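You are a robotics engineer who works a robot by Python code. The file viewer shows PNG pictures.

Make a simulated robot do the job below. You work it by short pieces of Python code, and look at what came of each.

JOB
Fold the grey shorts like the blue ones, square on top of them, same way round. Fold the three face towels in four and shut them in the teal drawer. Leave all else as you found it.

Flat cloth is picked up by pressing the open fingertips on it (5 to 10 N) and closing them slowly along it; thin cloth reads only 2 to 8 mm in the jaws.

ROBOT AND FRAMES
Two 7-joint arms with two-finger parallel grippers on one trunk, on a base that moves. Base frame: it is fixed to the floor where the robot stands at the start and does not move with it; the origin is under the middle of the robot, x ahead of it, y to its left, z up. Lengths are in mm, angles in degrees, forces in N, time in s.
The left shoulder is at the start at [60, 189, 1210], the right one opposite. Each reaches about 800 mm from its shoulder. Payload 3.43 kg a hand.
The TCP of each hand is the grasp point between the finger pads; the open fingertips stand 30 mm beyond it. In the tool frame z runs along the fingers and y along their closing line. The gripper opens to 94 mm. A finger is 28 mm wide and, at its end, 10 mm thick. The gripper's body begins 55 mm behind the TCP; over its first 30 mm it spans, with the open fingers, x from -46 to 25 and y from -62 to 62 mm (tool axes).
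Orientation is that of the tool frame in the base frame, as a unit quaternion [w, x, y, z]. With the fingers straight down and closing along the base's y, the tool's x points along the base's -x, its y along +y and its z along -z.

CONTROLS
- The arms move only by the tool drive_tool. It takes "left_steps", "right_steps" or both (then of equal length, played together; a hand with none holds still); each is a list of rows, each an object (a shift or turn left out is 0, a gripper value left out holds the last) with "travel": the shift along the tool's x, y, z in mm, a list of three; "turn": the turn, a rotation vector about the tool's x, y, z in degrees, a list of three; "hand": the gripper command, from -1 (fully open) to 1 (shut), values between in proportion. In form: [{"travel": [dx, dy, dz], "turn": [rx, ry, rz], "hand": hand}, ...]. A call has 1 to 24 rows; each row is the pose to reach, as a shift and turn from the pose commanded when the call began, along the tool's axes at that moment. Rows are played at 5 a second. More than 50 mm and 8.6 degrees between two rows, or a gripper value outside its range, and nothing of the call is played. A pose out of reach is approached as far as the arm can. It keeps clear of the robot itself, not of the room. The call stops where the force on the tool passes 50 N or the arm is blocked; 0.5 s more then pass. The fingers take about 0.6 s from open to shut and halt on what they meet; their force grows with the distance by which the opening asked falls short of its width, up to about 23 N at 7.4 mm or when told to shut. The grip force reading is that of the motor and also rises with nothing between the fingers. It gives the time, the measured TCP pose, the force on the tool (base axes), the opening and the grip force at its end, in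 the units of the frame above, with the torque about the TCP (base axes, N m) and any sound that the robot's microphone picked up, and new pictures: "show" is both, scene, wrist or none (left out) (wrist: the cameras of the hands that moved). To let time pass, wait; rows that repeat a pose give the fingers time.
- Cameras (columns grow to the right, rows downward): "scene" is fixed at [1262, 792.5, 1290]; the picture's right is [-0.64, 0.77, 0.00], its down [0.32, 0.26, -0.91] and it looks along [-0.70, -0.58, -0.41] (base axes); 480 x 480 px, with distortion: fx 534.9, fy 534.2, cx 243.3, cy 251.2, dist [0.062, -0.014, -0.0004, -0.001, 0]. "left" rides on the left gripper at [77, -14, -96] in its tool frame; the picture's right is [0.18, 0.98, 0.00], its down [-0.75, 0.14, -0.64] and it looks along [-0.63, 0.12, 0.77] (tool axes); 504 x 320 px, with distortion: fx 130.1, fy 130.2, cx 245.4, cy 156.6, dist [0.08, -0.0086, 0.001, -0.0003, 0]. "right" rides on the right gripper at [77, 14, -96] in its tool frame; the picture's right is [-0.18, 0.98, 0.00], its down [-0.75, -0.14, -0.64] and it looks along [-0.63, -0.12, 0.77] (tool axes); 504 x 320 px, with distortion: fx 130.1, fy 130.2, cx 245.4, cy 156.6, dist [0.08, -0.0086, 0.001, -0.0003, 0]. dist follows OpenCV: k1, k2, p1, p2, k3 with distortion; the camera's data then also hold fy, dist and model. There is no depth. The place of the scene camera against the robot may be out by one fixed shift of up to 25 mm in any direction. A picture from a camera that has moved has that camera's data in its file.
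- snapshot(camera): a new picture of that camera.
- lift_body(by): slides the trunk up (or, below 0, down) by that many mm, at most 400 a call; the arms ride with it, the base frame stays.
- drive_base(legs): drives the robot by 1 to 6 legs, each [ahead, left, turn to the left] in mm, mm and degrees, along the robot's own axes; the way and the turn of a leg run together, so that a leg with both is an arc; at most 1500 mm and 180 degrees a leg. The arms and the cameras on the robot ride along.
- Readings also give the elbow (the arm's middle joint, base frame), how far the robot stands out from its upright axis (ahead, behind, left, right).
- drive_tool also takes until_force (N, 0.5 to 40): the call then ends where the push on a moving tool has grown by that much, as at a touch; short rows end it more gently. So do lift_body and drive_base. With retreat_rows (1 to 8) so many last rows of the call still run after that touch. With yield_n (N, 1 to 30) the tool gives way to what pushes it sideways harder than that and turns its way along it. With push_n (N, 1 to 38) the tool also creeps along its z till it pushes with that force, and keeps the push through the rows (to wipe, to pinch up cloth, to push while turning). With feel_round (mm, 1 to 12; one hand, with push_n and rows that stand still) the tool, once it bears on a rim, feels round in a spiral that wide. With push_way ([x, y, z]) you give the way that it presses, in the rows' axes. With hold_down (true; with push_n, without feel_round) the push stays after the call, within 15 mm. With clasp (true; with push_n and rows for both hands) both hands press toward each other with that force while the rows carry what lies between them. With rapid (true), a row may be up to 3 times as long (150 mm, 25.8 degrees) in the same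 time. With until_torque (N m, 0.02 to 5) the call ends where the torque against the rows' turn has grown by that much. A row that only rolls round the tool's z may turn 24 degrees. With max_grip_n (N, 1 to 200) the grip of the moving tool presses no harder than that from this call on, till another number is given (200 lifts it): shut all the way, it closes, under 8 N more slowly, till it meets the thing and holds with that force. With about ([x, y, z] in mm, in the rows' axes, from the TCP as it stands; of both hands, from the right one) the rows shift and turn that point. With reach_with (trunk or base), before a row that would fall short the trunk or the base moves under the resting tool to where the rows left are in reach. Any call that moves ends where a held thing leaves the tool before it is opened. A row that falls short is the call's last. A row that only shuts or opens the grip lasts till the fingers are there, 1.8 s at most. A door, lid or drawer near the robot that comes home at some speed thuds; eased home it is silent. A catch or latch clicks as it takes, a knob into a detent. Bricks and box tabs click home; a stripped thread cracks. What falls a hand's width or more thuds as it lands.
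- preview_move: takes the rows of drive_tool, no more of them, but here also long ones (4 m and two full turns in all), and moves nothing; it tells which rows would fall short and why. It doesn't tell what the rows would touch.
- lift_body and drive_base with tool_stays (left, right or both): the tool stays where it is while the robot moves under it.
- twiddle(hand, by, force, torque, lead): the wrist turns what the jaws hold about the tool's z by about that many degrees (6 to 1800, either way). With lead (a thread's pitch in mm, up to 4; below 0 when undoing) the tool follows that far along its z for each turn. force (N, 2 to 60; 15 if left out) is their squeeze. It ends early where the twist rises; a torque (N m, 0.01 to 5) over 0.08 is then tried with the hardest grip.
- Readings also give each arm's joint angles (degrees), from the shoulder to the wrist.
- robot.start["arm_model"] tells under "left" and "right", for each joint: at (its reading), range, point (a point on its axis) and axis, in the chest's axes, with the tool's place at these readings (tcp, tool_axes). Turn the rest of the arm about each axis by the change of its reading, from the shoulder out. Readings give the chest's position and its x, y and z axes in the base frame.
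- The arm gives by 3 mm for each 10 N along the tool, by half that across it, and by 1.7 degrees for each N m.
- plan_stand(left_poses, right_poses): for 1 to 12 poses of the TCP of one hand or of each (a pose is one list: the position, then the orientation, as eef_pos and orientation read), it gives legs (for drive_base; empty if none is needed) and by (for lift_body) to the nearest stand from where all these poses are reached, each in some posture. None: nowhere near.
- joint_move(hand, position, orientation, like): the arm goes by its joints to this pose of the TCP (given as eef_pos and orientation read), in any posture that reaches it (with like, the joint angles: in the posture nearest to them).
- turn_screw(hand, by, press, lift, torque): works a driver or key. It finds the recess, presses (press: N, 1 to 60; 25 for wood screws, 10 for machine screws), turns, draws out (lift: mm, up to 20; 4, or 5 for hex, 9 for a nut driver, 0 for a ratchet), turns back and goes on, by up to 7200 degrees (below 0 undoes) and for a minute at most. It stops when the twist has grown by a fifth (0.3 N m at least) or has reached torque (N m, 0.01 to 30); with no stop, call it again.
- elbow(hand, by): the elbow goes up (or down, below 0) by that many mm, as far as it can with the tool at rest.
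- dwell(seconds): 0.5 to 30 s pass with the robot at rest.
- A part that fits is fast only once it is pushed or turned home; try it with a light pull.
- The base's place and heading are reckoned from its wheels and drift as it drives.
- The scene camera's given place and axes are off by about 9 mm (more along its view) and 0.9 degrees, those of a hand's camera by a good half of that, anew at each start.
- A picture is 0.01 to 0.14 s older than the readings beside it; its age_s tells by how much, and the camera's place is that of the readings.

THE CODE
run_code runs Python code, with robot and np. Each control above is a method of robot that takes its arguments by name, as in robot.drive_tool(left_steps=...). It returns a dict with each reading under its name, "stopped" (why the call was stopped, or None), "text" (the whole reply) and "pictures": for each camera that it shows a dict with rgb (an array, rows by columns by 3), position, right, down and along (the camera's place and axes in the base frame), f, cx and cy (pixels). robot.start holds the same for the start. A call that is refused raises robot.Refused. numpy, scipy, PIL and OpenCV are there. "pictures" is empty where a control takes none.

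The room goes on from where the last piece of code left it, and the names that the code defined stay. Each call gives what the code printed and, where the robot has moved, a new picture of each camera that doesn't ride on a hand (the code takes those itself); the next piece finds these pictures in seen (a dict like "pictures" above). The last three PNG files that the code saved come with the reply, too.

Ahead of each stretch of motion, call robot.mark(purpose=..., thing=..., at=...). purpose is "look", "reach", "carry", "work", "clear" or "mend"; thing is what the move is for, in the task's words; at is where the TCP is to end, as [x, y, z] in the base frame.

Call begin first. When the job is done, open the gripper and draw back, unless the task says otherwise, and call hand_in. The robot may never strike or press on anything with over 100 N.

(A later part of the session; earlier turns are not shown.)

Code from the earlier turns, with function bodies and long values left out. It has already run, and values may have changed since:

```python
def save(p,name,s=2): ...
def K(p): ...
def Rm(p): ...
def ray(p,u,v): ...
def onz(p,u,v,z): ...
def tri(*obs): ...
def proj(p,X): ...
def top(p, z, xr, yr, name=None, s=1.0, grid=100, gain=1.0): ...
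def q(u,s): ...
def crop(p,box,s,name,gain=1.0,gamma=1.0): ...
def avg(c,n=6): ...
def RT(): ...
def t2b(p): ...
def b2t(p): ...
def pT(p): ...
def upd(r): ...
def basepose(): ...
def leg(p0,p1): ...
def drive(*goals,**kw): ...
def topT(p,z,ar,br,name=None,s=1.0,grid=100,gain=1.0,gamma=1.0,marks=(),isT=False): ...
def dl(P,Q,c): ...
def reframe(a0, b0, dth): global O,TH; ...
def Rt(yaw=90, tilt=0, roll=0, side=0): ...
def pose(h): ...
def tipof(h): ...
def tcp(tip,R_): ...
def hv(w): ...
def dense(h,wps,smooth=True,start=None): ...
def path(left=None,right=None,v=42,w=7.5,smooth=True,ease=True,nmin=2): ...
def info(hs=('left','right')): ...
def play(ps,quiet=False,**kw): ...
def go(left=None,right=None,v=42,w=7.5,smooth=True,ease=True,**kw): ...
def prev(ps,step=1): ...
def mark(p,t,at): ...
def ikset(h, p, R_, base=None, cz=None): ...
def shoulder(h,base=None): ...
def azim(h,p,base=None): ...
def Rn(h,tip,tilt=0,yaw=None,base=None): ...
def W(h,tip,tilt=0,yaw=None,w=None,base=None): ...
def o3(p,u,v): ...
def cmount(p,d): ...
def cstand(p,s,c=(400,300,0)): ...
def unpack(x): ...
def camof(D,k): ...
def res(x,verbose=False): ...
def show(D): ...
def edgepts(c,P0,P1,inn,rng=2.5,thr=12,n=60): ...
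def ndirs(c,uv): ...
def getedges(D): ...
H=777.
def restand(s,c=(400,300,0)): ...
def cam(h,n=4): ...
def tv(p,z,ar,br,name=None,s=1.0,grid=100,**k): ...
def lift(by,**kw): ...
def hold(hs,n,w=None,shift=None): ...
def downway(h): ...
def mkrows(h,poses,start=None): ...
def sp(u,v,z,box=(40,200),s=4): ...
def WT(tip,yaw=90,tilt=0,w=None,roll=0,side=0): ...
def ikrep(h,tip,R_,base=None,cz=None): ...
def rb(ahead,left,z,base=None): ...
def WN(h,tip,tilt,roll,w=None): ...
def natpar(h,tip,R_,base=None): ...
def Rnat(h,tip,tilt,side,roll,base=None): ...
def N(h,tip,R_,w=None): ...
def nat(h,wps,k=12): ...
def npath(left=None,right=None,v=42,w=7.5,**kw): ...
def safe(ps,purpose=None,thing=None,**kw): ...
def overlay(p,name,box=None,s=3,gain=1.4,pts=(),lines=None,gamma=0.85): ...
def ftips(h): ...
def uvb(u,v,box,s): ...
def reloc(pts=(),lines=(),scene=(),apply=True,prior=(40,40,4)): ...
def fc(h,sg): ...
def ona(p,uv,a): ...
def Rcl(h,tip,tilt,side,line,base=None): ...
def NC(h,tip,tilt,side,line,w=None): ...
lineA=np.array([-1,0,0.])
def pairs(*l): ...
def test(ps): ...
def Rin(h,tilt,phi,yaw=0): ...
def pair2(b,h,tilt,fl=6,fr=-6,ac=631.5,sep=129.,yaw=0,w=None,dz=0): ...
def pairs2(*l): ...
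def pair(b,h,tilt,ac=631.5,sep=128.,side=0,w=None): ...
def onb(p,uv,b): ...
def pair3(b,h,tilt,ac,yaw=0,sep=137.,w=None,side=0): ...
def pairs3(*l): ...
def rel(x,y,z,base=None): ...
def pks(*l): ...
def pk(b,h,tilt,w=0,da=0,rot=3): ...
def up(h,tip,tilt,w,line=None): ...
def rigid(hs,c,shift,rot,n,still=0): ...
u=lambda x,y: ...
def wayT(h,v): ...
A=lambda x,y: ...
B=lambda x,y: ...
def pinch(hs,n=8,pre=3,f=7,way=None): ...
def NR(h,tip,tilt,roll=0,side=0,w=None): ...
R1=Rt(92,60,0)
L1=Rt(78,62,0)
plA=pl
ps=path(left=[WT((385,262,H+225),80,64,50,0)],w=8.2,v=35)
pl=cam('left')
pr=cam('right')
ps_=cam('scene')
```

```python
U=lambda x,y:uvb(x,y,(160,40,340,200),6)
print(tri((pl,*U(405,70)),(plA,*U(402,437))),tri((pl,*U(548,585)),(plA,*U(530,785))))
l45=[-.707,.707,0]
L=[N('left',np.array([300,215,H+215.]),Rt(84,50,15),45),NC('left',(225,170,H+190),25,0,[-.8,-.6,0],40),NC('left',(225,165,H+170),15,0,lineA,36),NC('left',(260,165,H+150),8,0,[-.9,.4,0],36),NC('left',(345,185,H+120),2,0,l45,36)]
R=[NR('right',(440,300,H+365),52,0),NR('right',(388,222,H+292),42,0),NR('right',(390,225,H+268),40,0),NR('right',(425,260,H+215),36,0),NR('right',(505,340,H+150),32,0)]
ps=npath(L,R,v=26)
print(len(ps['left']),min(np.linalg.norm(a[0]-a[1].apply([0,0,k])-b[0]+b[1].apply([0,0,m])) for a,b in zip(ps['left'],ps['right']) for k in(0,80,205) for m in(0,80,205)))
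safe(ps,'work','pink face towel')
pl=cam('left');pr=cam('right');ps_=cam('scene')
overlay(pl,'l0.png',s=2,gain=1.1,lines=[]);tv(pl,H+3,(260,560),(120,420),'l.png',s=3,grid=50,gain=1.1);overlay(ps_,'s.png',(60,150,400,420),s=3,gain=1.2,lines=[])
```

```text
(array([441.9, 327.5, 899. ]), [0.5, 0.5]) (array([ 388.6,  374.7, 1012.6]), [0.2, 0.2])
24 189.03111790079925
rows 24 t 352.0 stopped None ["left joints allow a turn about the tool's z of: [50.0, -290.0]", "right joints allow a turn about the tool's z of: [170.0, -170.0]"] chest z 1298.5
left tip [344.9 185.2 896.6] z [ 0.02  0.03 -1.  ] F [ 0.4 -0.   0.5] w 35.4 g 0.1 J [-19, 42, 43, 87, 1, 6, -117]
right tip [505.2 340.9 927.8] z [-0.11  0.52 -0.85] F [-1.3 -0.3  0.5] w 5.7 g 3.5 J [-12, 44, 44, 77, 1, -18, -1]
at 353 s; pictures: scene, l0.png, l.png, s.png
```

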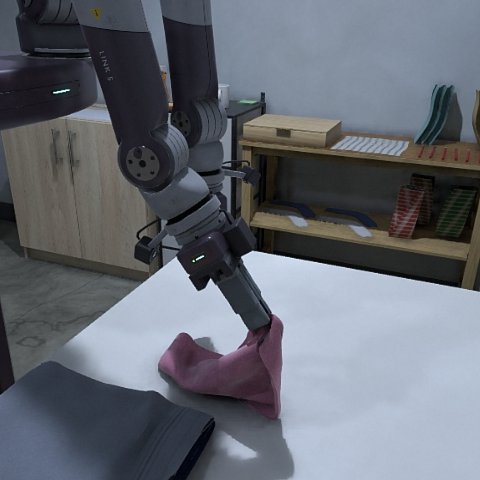

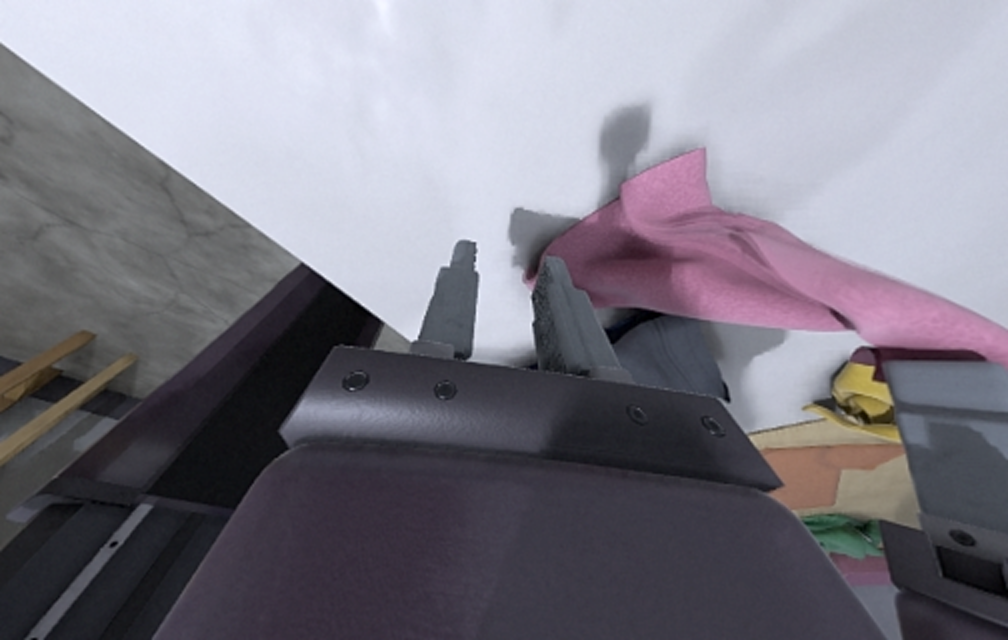

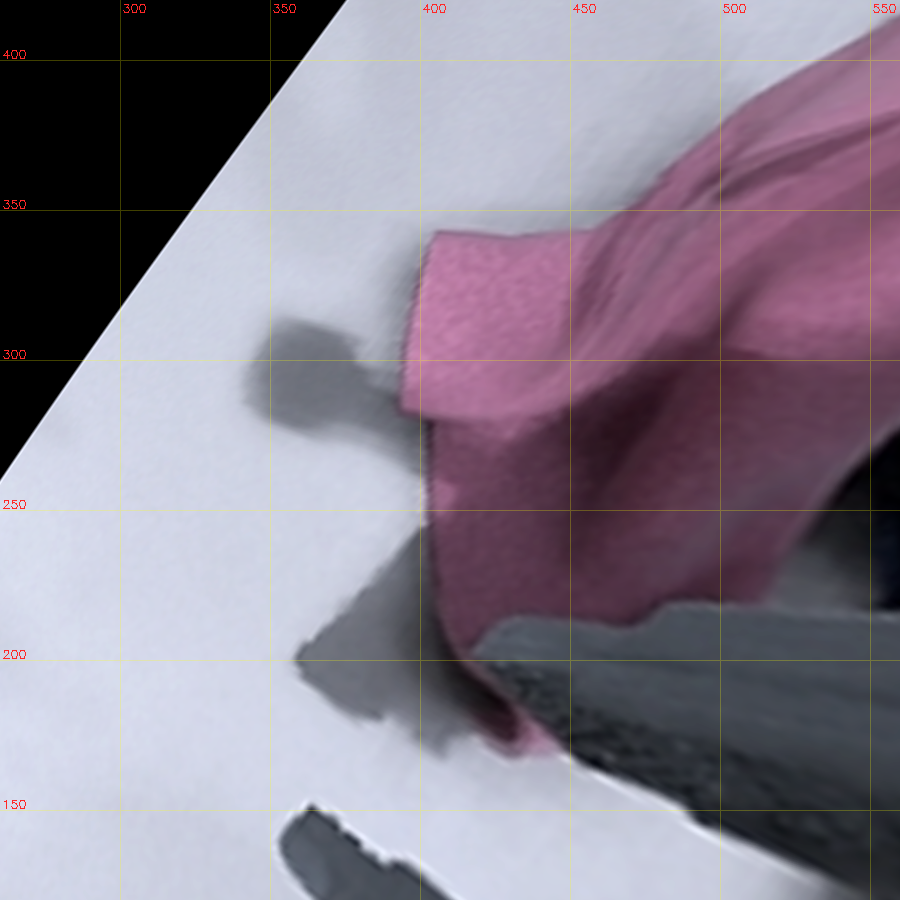

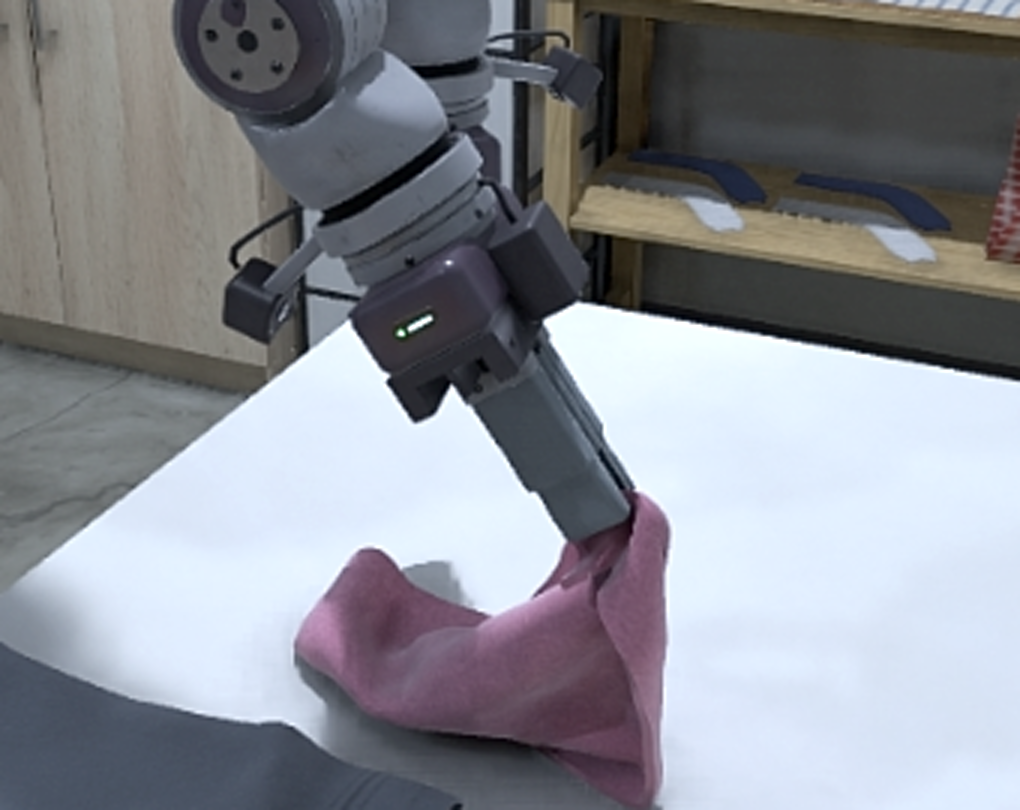

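```python
plA=pl
d=np.radians(-35); lD=[np.sin(d),-np.cos(d),0]   # camera to the near left, jaws closing along -35 degrees
L=[NC('left',(385,265,H+115),1,0,[-.9,-.3,0],34),NC('left',(415,325,H+70),0,0,lD,32)]
R=[NR('right',(545,362,H+100),30,0),NR('right',(572,380,H+62),30,0)]
ps=npath(L,R,v=26,w=8.2)
print(len(ps['left']),min(np.linalg.norm(a[0]-a[1].apply([0,0,k])-b[0]+b[1].apply([0,0,m])) for a,b in zip(ps['left'],ps['right']) for k in(0,80,205) for m in(0,80,205)))
safe(ps,'reach','pink face towel')
pl=cam('left');ps_=cam('scene')
overlay(pl,'l0.png',(150,20,350,180),s=5,gain=1.1,lines=[],pts=[p-[0,0,p[2]-H-9] for p in ftips('left')]);tv(pl,H+5,(340,520),(240,400),'l.png',s=5,grid=20,gain=1.1);overlay(ps_,'s.png',(120,270,360,460),s=4,gain=1.2,lines=[])
```

```text
14 162.59270690239998
rows 14 t 356.5 stopped None ["left joints allow a turn about the tool's z of: [150.0, -180.0]", "right joints allow a turn about the tool's z of: [170.0, -170.0]"] chest z 1298.4
left tip [415.4 326.1 846.8] z [-0.  0. -1.] F [0.  0.  0.6] w 32.4 g 0.0 J [-22, 80, 18, 44, -1, 38, -13]
right tip [572.3 379.9 838.4] z [-0.04  0.5  -0.86] F [-1.4 -0.9  0.5] w 5.6 g 3.3 J [-4, 66, 38, 58, -1, -12, 1]
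at 357 s; pictures: scene, l0.png, l.png, s.png
```

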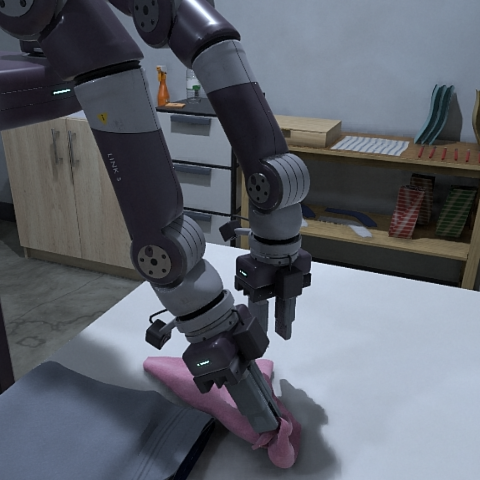

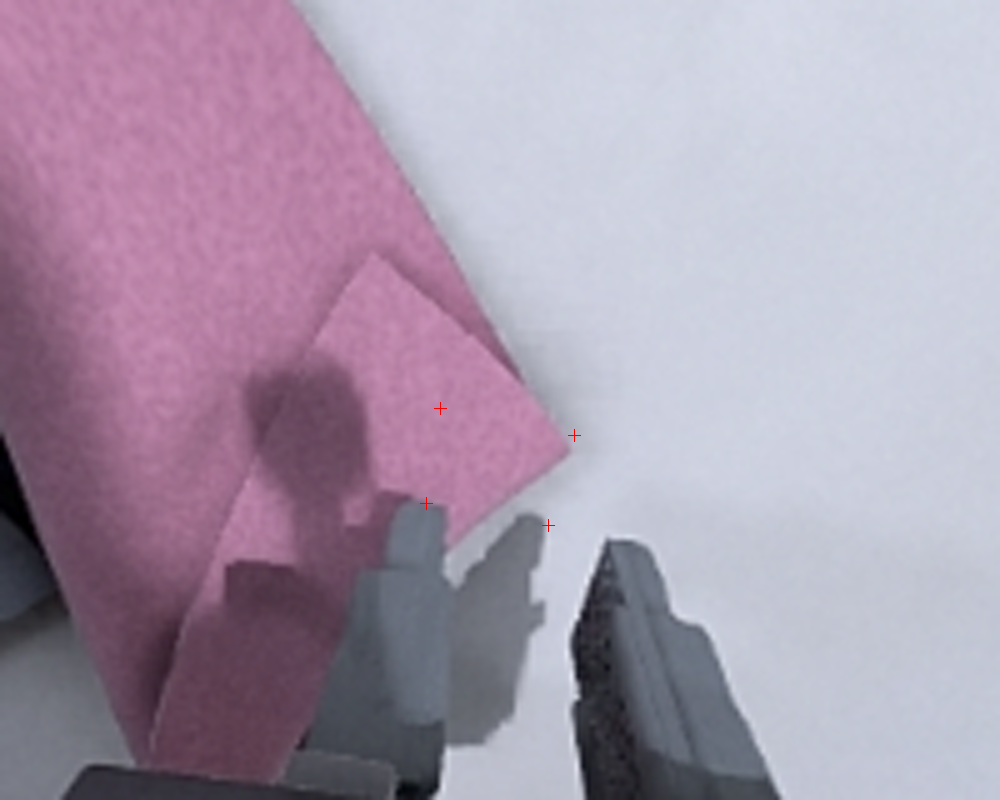

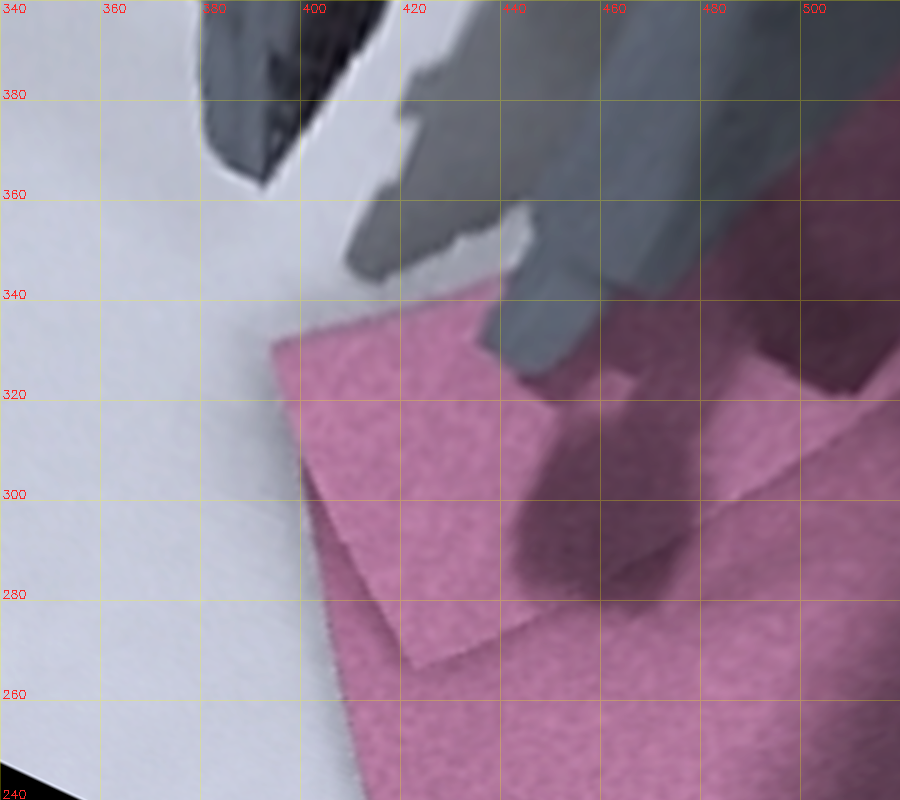

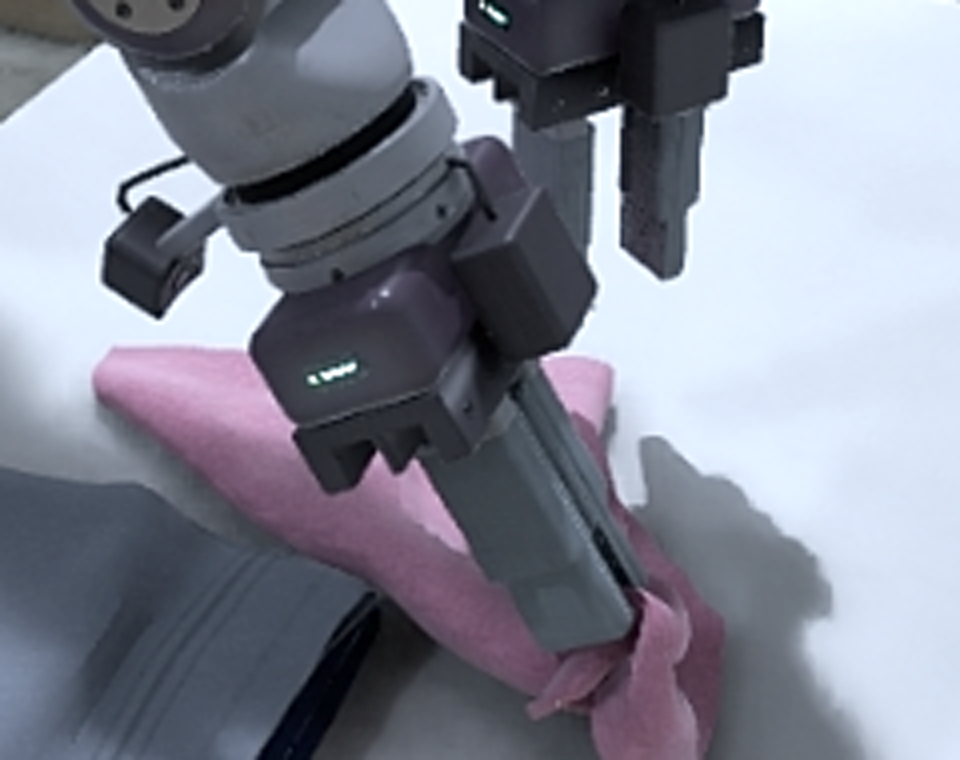

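```python
d=np.radians(161); lD=[np.cos(d),np.sin(d),0]
ps=npath([NC('left',(428,297,H+50),0,0,lD,32),NC('left',(429,295,H+22),0,0,lD,32)],v=26,w=8.2)
safe(ps,'reach','pink face towel')
pl=cam('left');overlay(pl,'l0.png',(150,20,350,180),s=5,gain=1.1,lines=[],pts=[p-[0,0,p[2]-H-14] for p in ftips('left')])
```

```text
rows 12 t 359.4 stopped None ["left joints allow a turn about the tool's z of: [80.0, -250.0]"] chest z 1298.4
left tip [427.8 294.7 799.5] z [ 0.   -0.01 -1.  ] F [0.8 0.5 1.1] w 32.5 g 0.2 J [-24, 85, 19, 43, 0, 34, -85]
at 359 s; pictures: scene, l0.png
```

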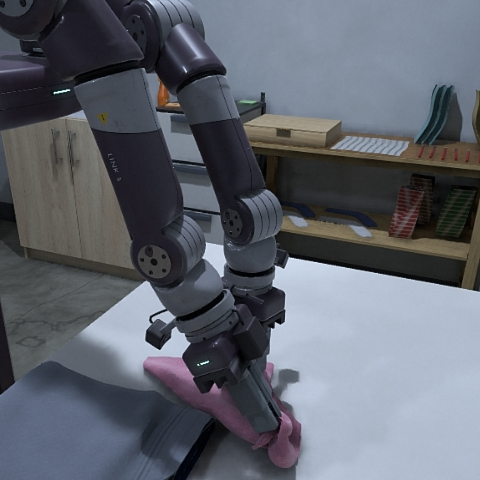

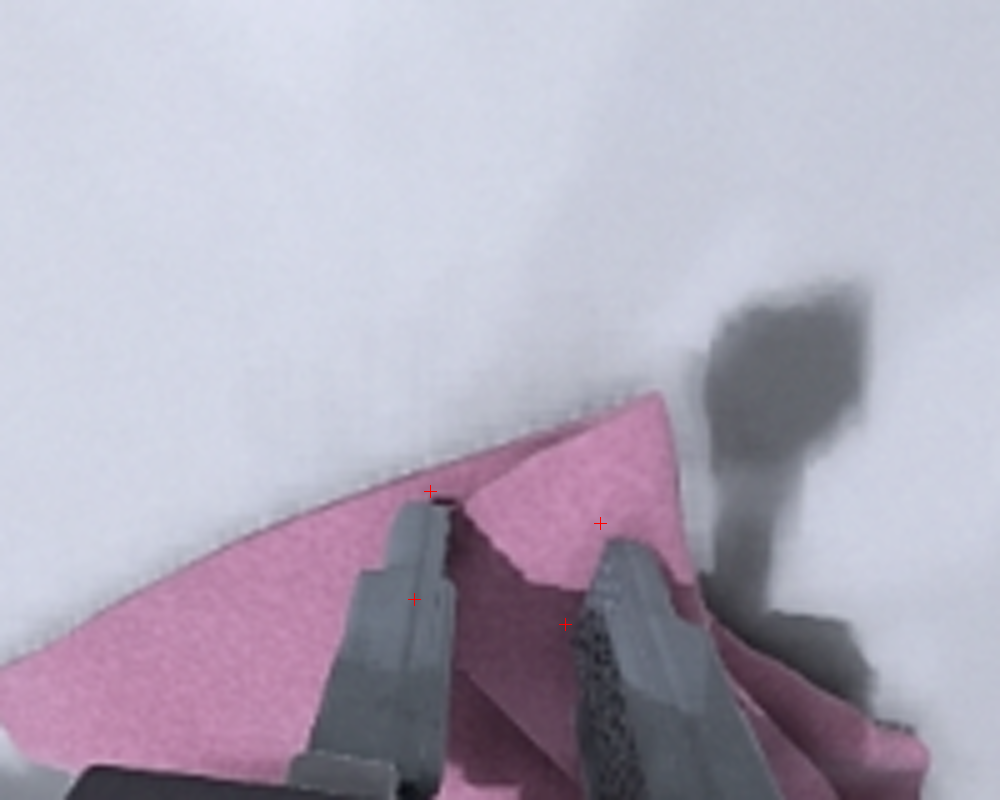

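```python
mark('work','pink face towel',(428,295,H+45))
pinch(('left',),n=6,pre=2,f=4.5)
pl=cam('left');overlay(pl,'l0.png',(150,20,350,180),s=5,gain=1.1,lines=[])
ps=npath([NC('left',(422,298,H+60),3,0,lD,None)],v=20)
safe(ps,'work','pink face towel')
pl=cam('left');overlay(pl,'l1.png',(150,20,350,180),s=5,gain=1.1,lines=[])
```

```text
rows 9 t 363.1 stopped None ["left joints allow a turn about the tool's z of: [80.0, -250.0]"] chest z 1298.4
left tip [428.6 294.6 791.6] z [-0.  0. -1.] F [-0.1  0.1  4.1] w 0.0 g 17.6 J [-24, 87, 18, 41, 0, 34, -84]
rows 4 t 364.2 stopped None ["left joints allow a turn about the tool's z of: [80.0, -250.0]"] chest z 1298.4
left tip [421.1 298.2 835.8] z [ 0.02  0.05 -1.  ] F [0.3 0.1 0.6] w 0.0 g 16.8 J [-23, 73, 25, 52, 0, 27, -86]
at 364 s; pictures: scene, l0.png, l1.png
```

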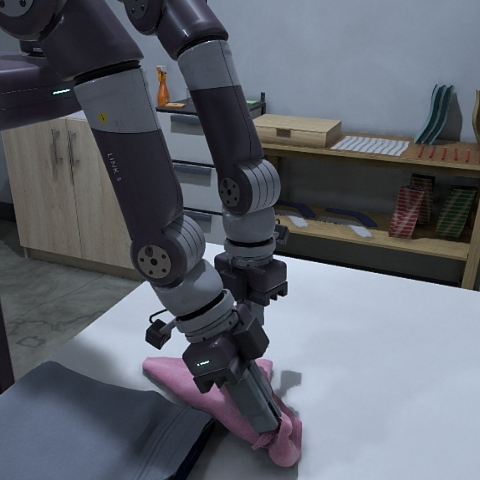

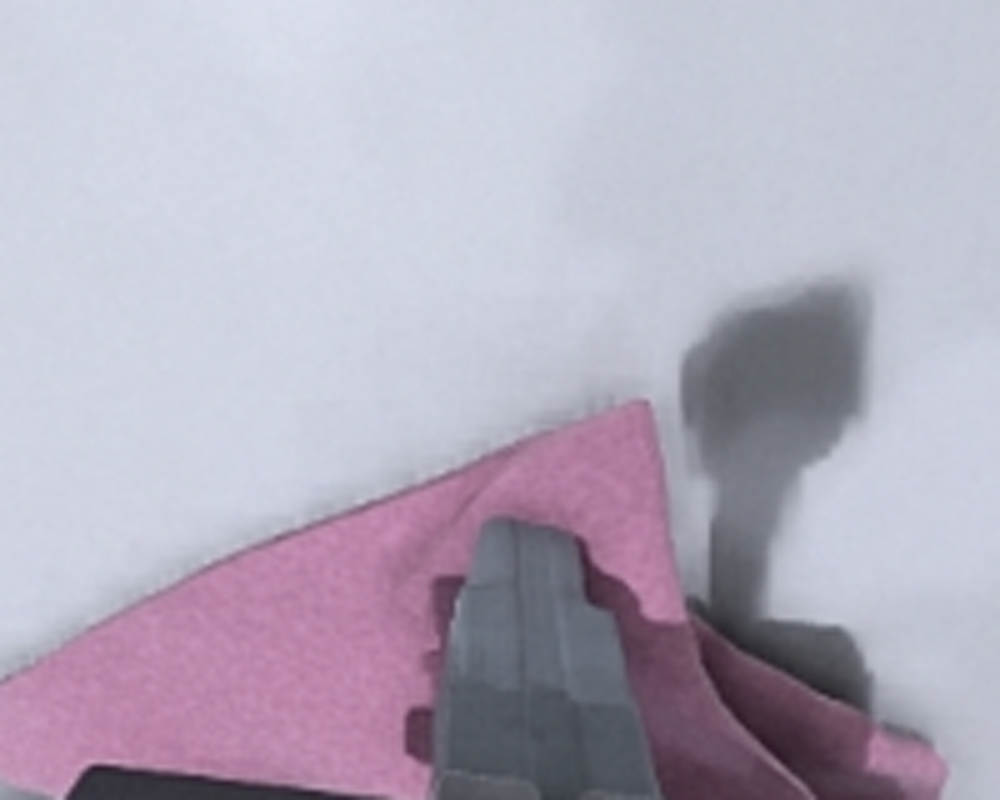

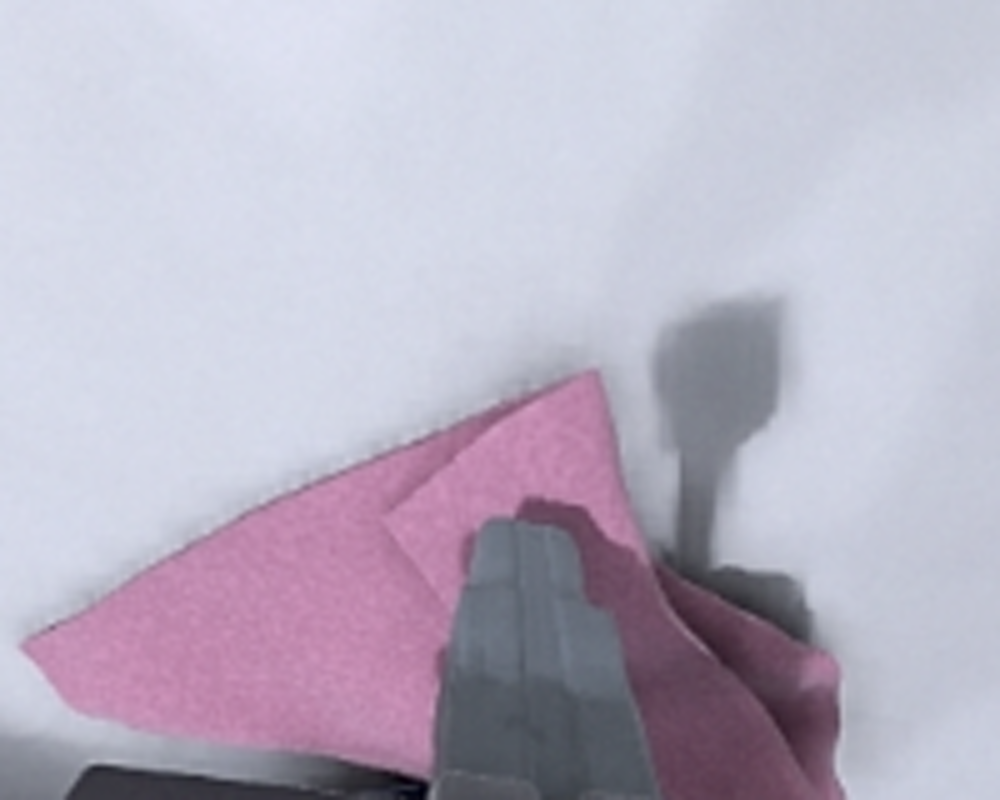

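```python
U=lambda x,y:uvb(x,y,(150,20,350,180),5)
C=onz(pl,*U(383,515),H+13); F1=onz(pl,*U(597,370),H+16); F2=onz(pl,*U(440,605),H+13); print(C,F1,F2)
def Rdir(dirdeg,lean,cam):
    # jaws close along heading dirdeg; the finger on the tail side is lower by 'lean' deg; cam=+1: camera left of the heading
    return Rt(dirdeg,lean,90*cam)
dd=72; u=np.array([np.cos(np.radians(dd)),np.sin(np.radians(dd)),0]); w=46
c=C+u*(w/2-5); R_=Rdir(dd,5,1); print(c,ikrep('left',c,R_))
ps=path([(tcp([c[0],c[1],H+40],R_),R_,w),(tcp([c[0],c[1],H+17],R_),R_,w)],v=20)
safe(ps,'mend','pink face towel')
pl=cam('left');overlay(pl,'l0.png',(150,20,350,180),s=5,gain=1.1,lines=[])
```

```text
[422.77527545 267.00476821 790.        ] [393.36533925 326.92131497 793.        ] [455.20263046 277.3627604  790.        ]
[428.33758134 284.1237855  790.        ] j1 -25 j2 76..104 j5 1..2 j6 17..27 j7 81..82
rows 4 t 365.5 stopped None ["left joints allow a turn about the tool's z of: [90.0, -250.0]"] chest z 1298.4
left tip [428.8 284.3 794.7] z [ 0.03  0.08 -1.  ] F [0.5 0.1 1.3] w 46.1 g 0.0 J [-25, 79, 26, 49, -1, 21, -83]
at 365 s; pictures: scene, l0.png
```

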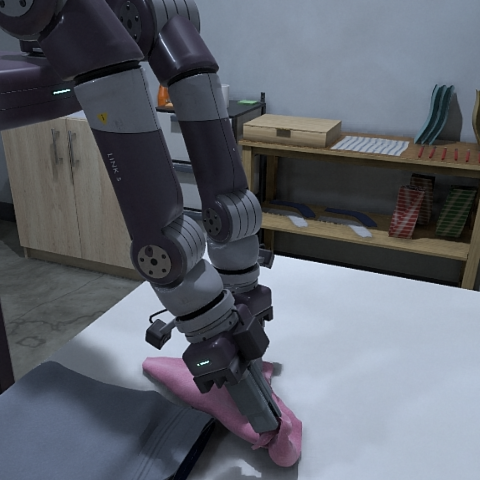

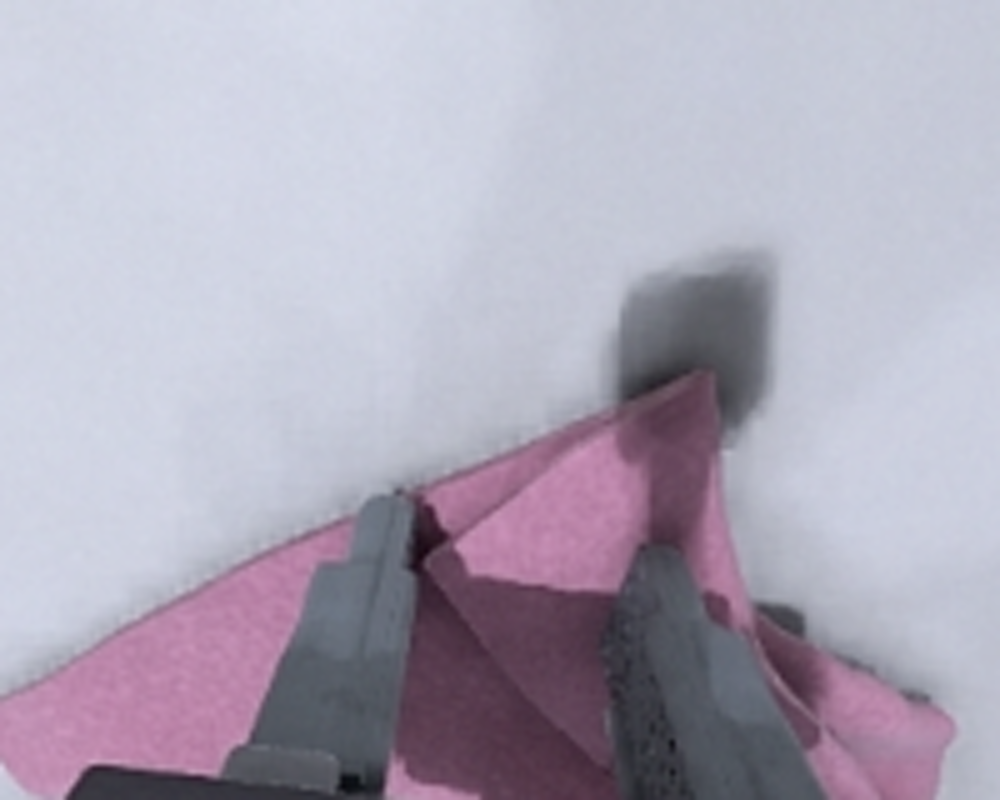

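```python
mark('work','pink face towel',(428,285,H+45))
pinch(('left',),n=6,pre=2,f=5)
pl=cam('left');overlay(pl,'l0.png',(150,20,350,180),s=5,gain=1.1,lines=[])
```

```text
rows 9 t 372.8 stopped None ["left joints allow a turn about the tool's z of: [90.0, -250.0]"] chest z 1298.4
left tip [430.  285.6 791. ] z [ 0.03  0.09 -1.  ] F [1.6 1.8 4.6] w 7.1 g 4.8 J [-25, 80, 26, 49, -1, 21, -82]
at 373 s; pictures: scene, l0.png
```

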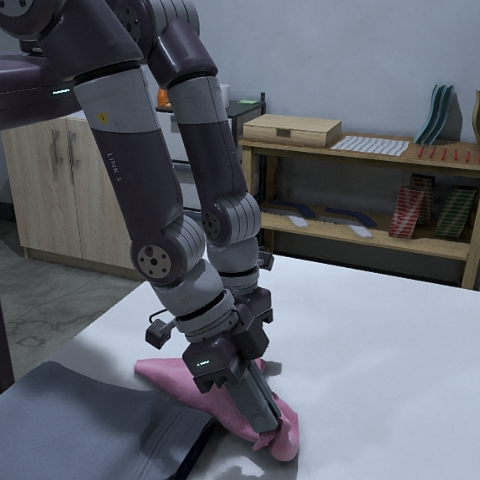

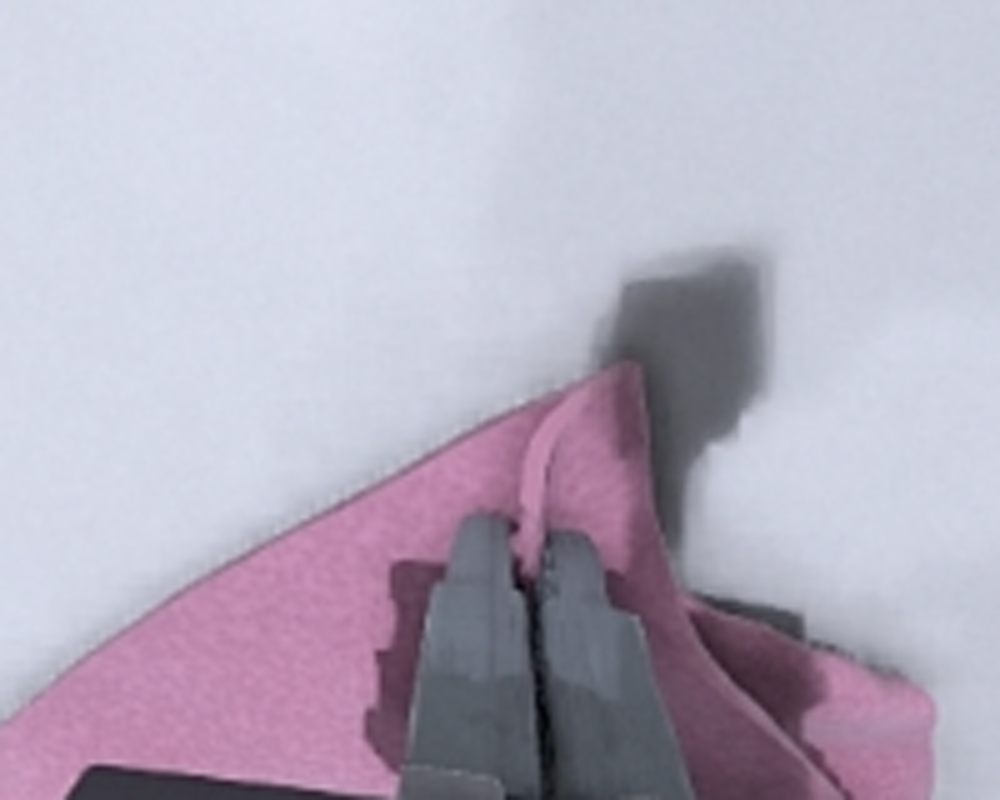

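```python
def Rtw(tilt,camdeg,yaw=90):
    # tool leaning forward by tilt; camdeg = heading of the camera side when upright
    return Rt(yaw,tilt,(270+(yaw-90)-camdeg+180)%360-180)
print(Rtw(0,180).apply([1,0,0]).round(2),Rtw(0,315).apply([1,0,0]).round(2))
L=[N('left',np.array([405,295,H+85.]),Rtw(10,160,72)),N('left',np.array([340,310,H+200.]),Rtw(28,148,78)),N('left',np.array([275,310,H+290.]),Rtw(42,140,85))]
R=[N('right',np.array([565,385,H+120.]),Rtw(30,285,95)),N('right',np.array([515,360,H+215.]),Rtw(36,300,100)),N('right',np.array([460,310,H+285.]),Rtw(42,315,105))]
print([np.round(x[1:4],1) for x in L+R])
ps=npath(L,R,v=30)
print(max(np.linalg.norm(a[0]+a[1].apply([0,0,30])-b[0]-b[1].apply([0,0,30])) for a,b in zip(ps['left'],ps['right'])))
safe(ps,'work','pink face towel')
pl=cam('left');pr=cam('right');ps_=cam('scene')
overlay(pl,'l.png',s=2,gain=1.2,lines=[]);overlay(pr,'r.png',s=2,gain=1.2,lines=[]);overlay(ps_,'s.png',(100,60,400,400),s=3,gain=1.3,lines=[])
```

```text
[-1.  0. -0.] [ 0.71 -0.71 -0.  ]
[array([10. ,  0.6, 88.7]), array([ 28. ,   0.6, 108.9]), array([ 42. ,   0.2, 124.8]), array([ 30. ,   0.1, -10.1]), array([ 36. ,  -0.4, -19.5]), array([ 42. ,  -2.2, -27.6])]
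188.4415652065612
left hand would fall short: row 10, 12 (row 10: joint 3 at its end (1 is at the shoulder); short by 15.0 mm and 3.0 degrees; another posture of the arm reaches the last pose; with reach_with the robot looks for a place from which the rows are in reach)
Traceback (most recent call last):
  File "code141", line 10, in <module>
    safe(ps,'work','pink face towel')
    ~~~~^^^^^^^^^^^^^^^^^^^^^^^^^^^^^
  File "code33", line 32, in safe
    if 'every row is in reach' not in t: print(t); raise RuntimeError('not in reach')
                                                   ^^^^^^^^^^^^^^^^^^^^^^^^^^^^^^^^^^
RuntimeError: not in reach
at 373 s; pictures: scene
```

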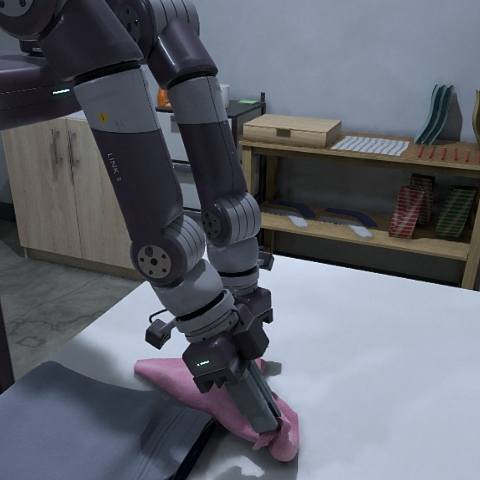

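```python
print(natpar('left',tipof('left'),pose('left')[1]),natpar('right',tipof('right'),pose('right')[1]))
for tl in (42,36,48):
    L=[NR('left',(405,300,H+85),10,89),NR('left',(340,320,H+200),tl-14,105),NR('left',(275,330,H+290),tl,120)]
    R=[NR('right',(565,385,H+120),30,-10),NR('right',(515,365,H+215),tl-6,-20),NR('right',(460,330,H+285),tl,-30)]
    ps=npath(L,R,v=30); print(tl,test(ps))
```

```text
(np.float64(5.386070760943461), np.float64(0.34520373196407694), np.float64(83.83830595944738)) (np.float64(30.033539367680966), np.float64(0.3415832480152878), np.float64(-0.10158247897724174))
42 every row is in reach
36 every row is in reach
48 every row is in reach
at 373 s; pictures: scene
```

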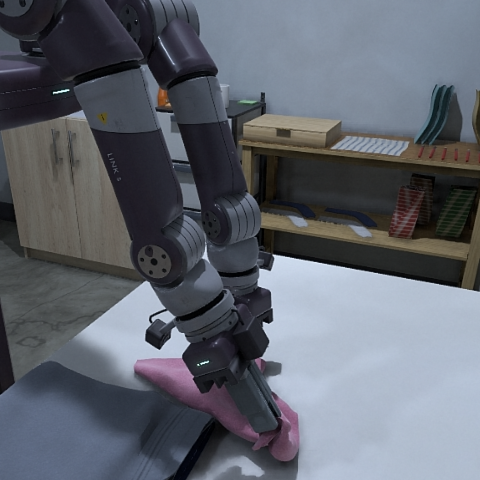

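```python
tl=42
L=[NR('left',(405,300,H+85),10,89),NR('left',(340,320,H+200),tl-14,105),NR('left',(275,330,H+290),tl,120)]
R=[NR('right',(565,385,H+120),30,-10),NR('right',(515,365,H+215),tl-6,-20),NR('right',(460,330,H+285),tl,-30)]
ps=npath(L,R,v=30)
safe(ps,'work','pink face towel')
pl=cam('left');pr=cam('right');ps_=cam('scene')
overlay(pl,'l.png',s=2,gain=1.2,lines=[]);overlay(pr,'r.png',s=2,gain=1.2,lines=[]);overlay(ps_,'s.png',(100,60,400,400),s=3,gain=1.3,lines=[])
```

```text
rows 12 t 377.1 stopped None ["left joints allow a turn about the tool's z of: [50.0, -290.0]", "right joints allow a turn about the tool's z of: [200.0, -140.0]"] chest z 1299.5
left tip [ 275.1  329.6 1065.4] z [ 0.05  0.66 -0.75] F [ 0.1 -0.   0.3] w 6.6 g 2.9 J [-6, 28, 30, 110, 2, -29, -121]
right tip [ 458.7  331.5 1061.7] z [-0.19  0.64 -0.74] F [-2.  -1.2  0.1] w 5.6 g 3.5 J [-18, 20, 46, 93, 2, -22, -31]
at 378 s; pictures: scene, l.png, r.png, s.png
```

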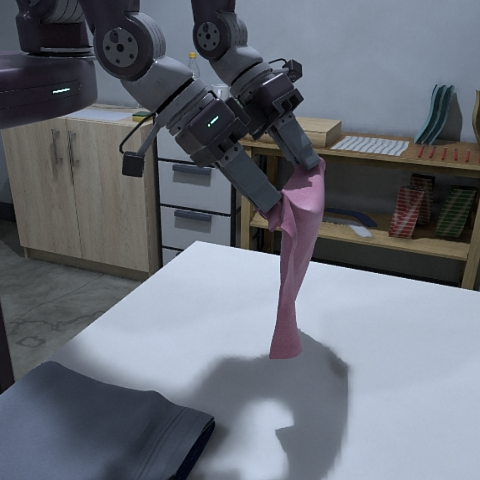

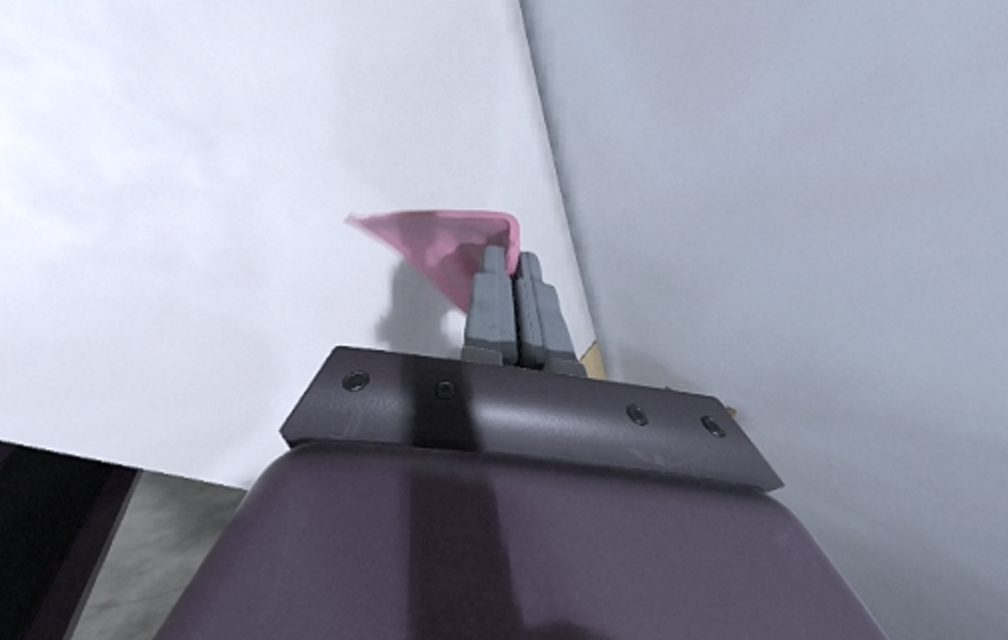

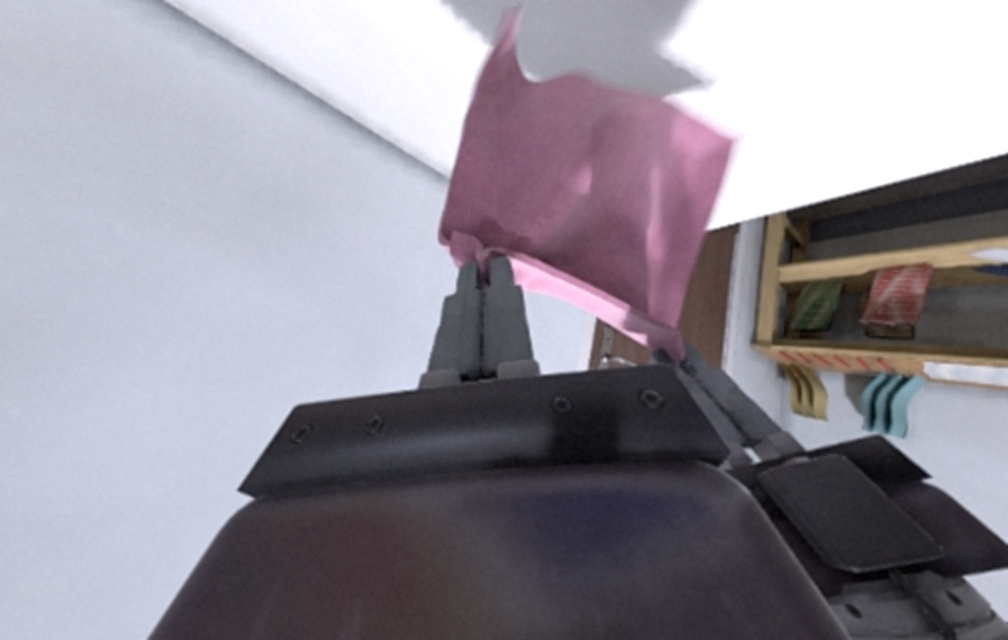

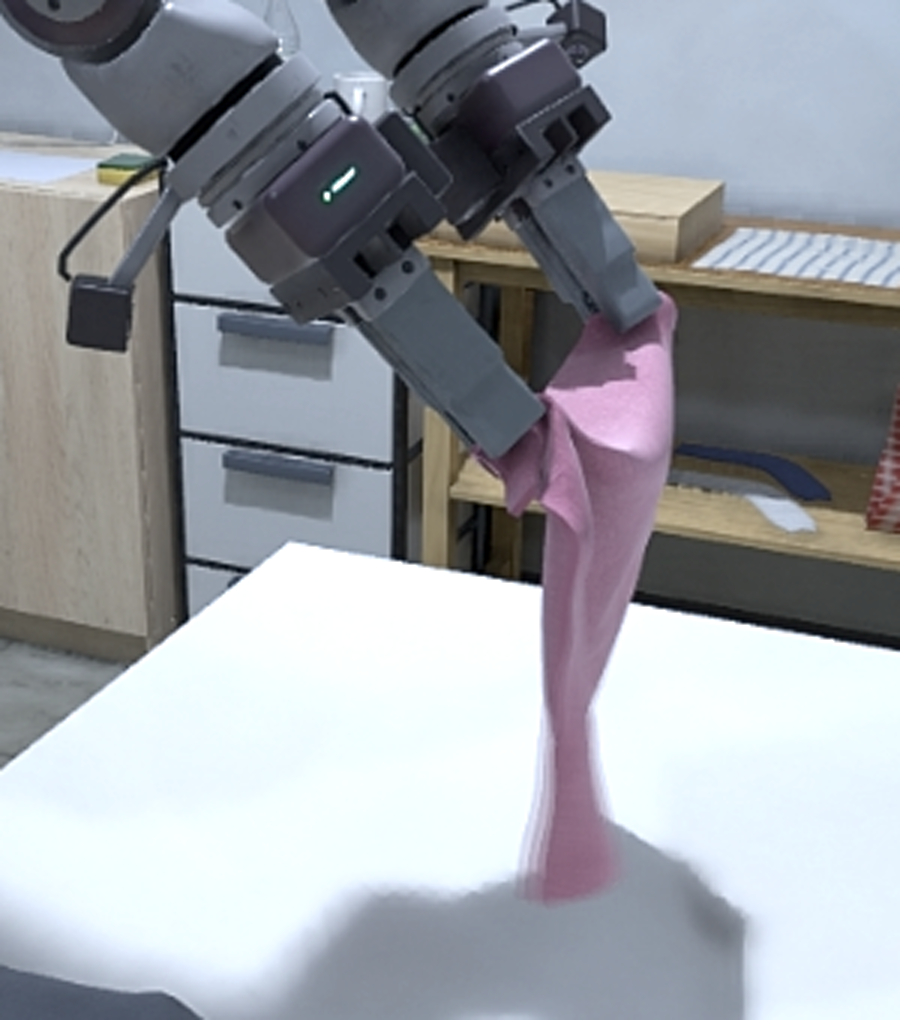

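```python
pl=cam('left');pr=cam('right');ps_=cam('scene')
overlay(pl,'l.png',(150,70,300,190),s=6,gain=1.4,lines=[]);overlay(pr,'r.png',(200,0,390,190),s=5,gain=1.5,lines=[]);overlay(ps_,'s.png',(230,140,350,380),s=4,gain=1.4,lines=[])
print(tri((pl,348/2,218/2),(pr,735/2,140/2)))
print(tri((ps_,545/3+100,902/3+60),(pr,515/2,8/2)))
```

```text
(array([247.5, 312.8, 848.8]), [3.0, 3.0])
(array([472.1, 366.6, 849.6]), [1.5, 1.5])
at 381 s; pictures: l.png, r.png, s.png
```

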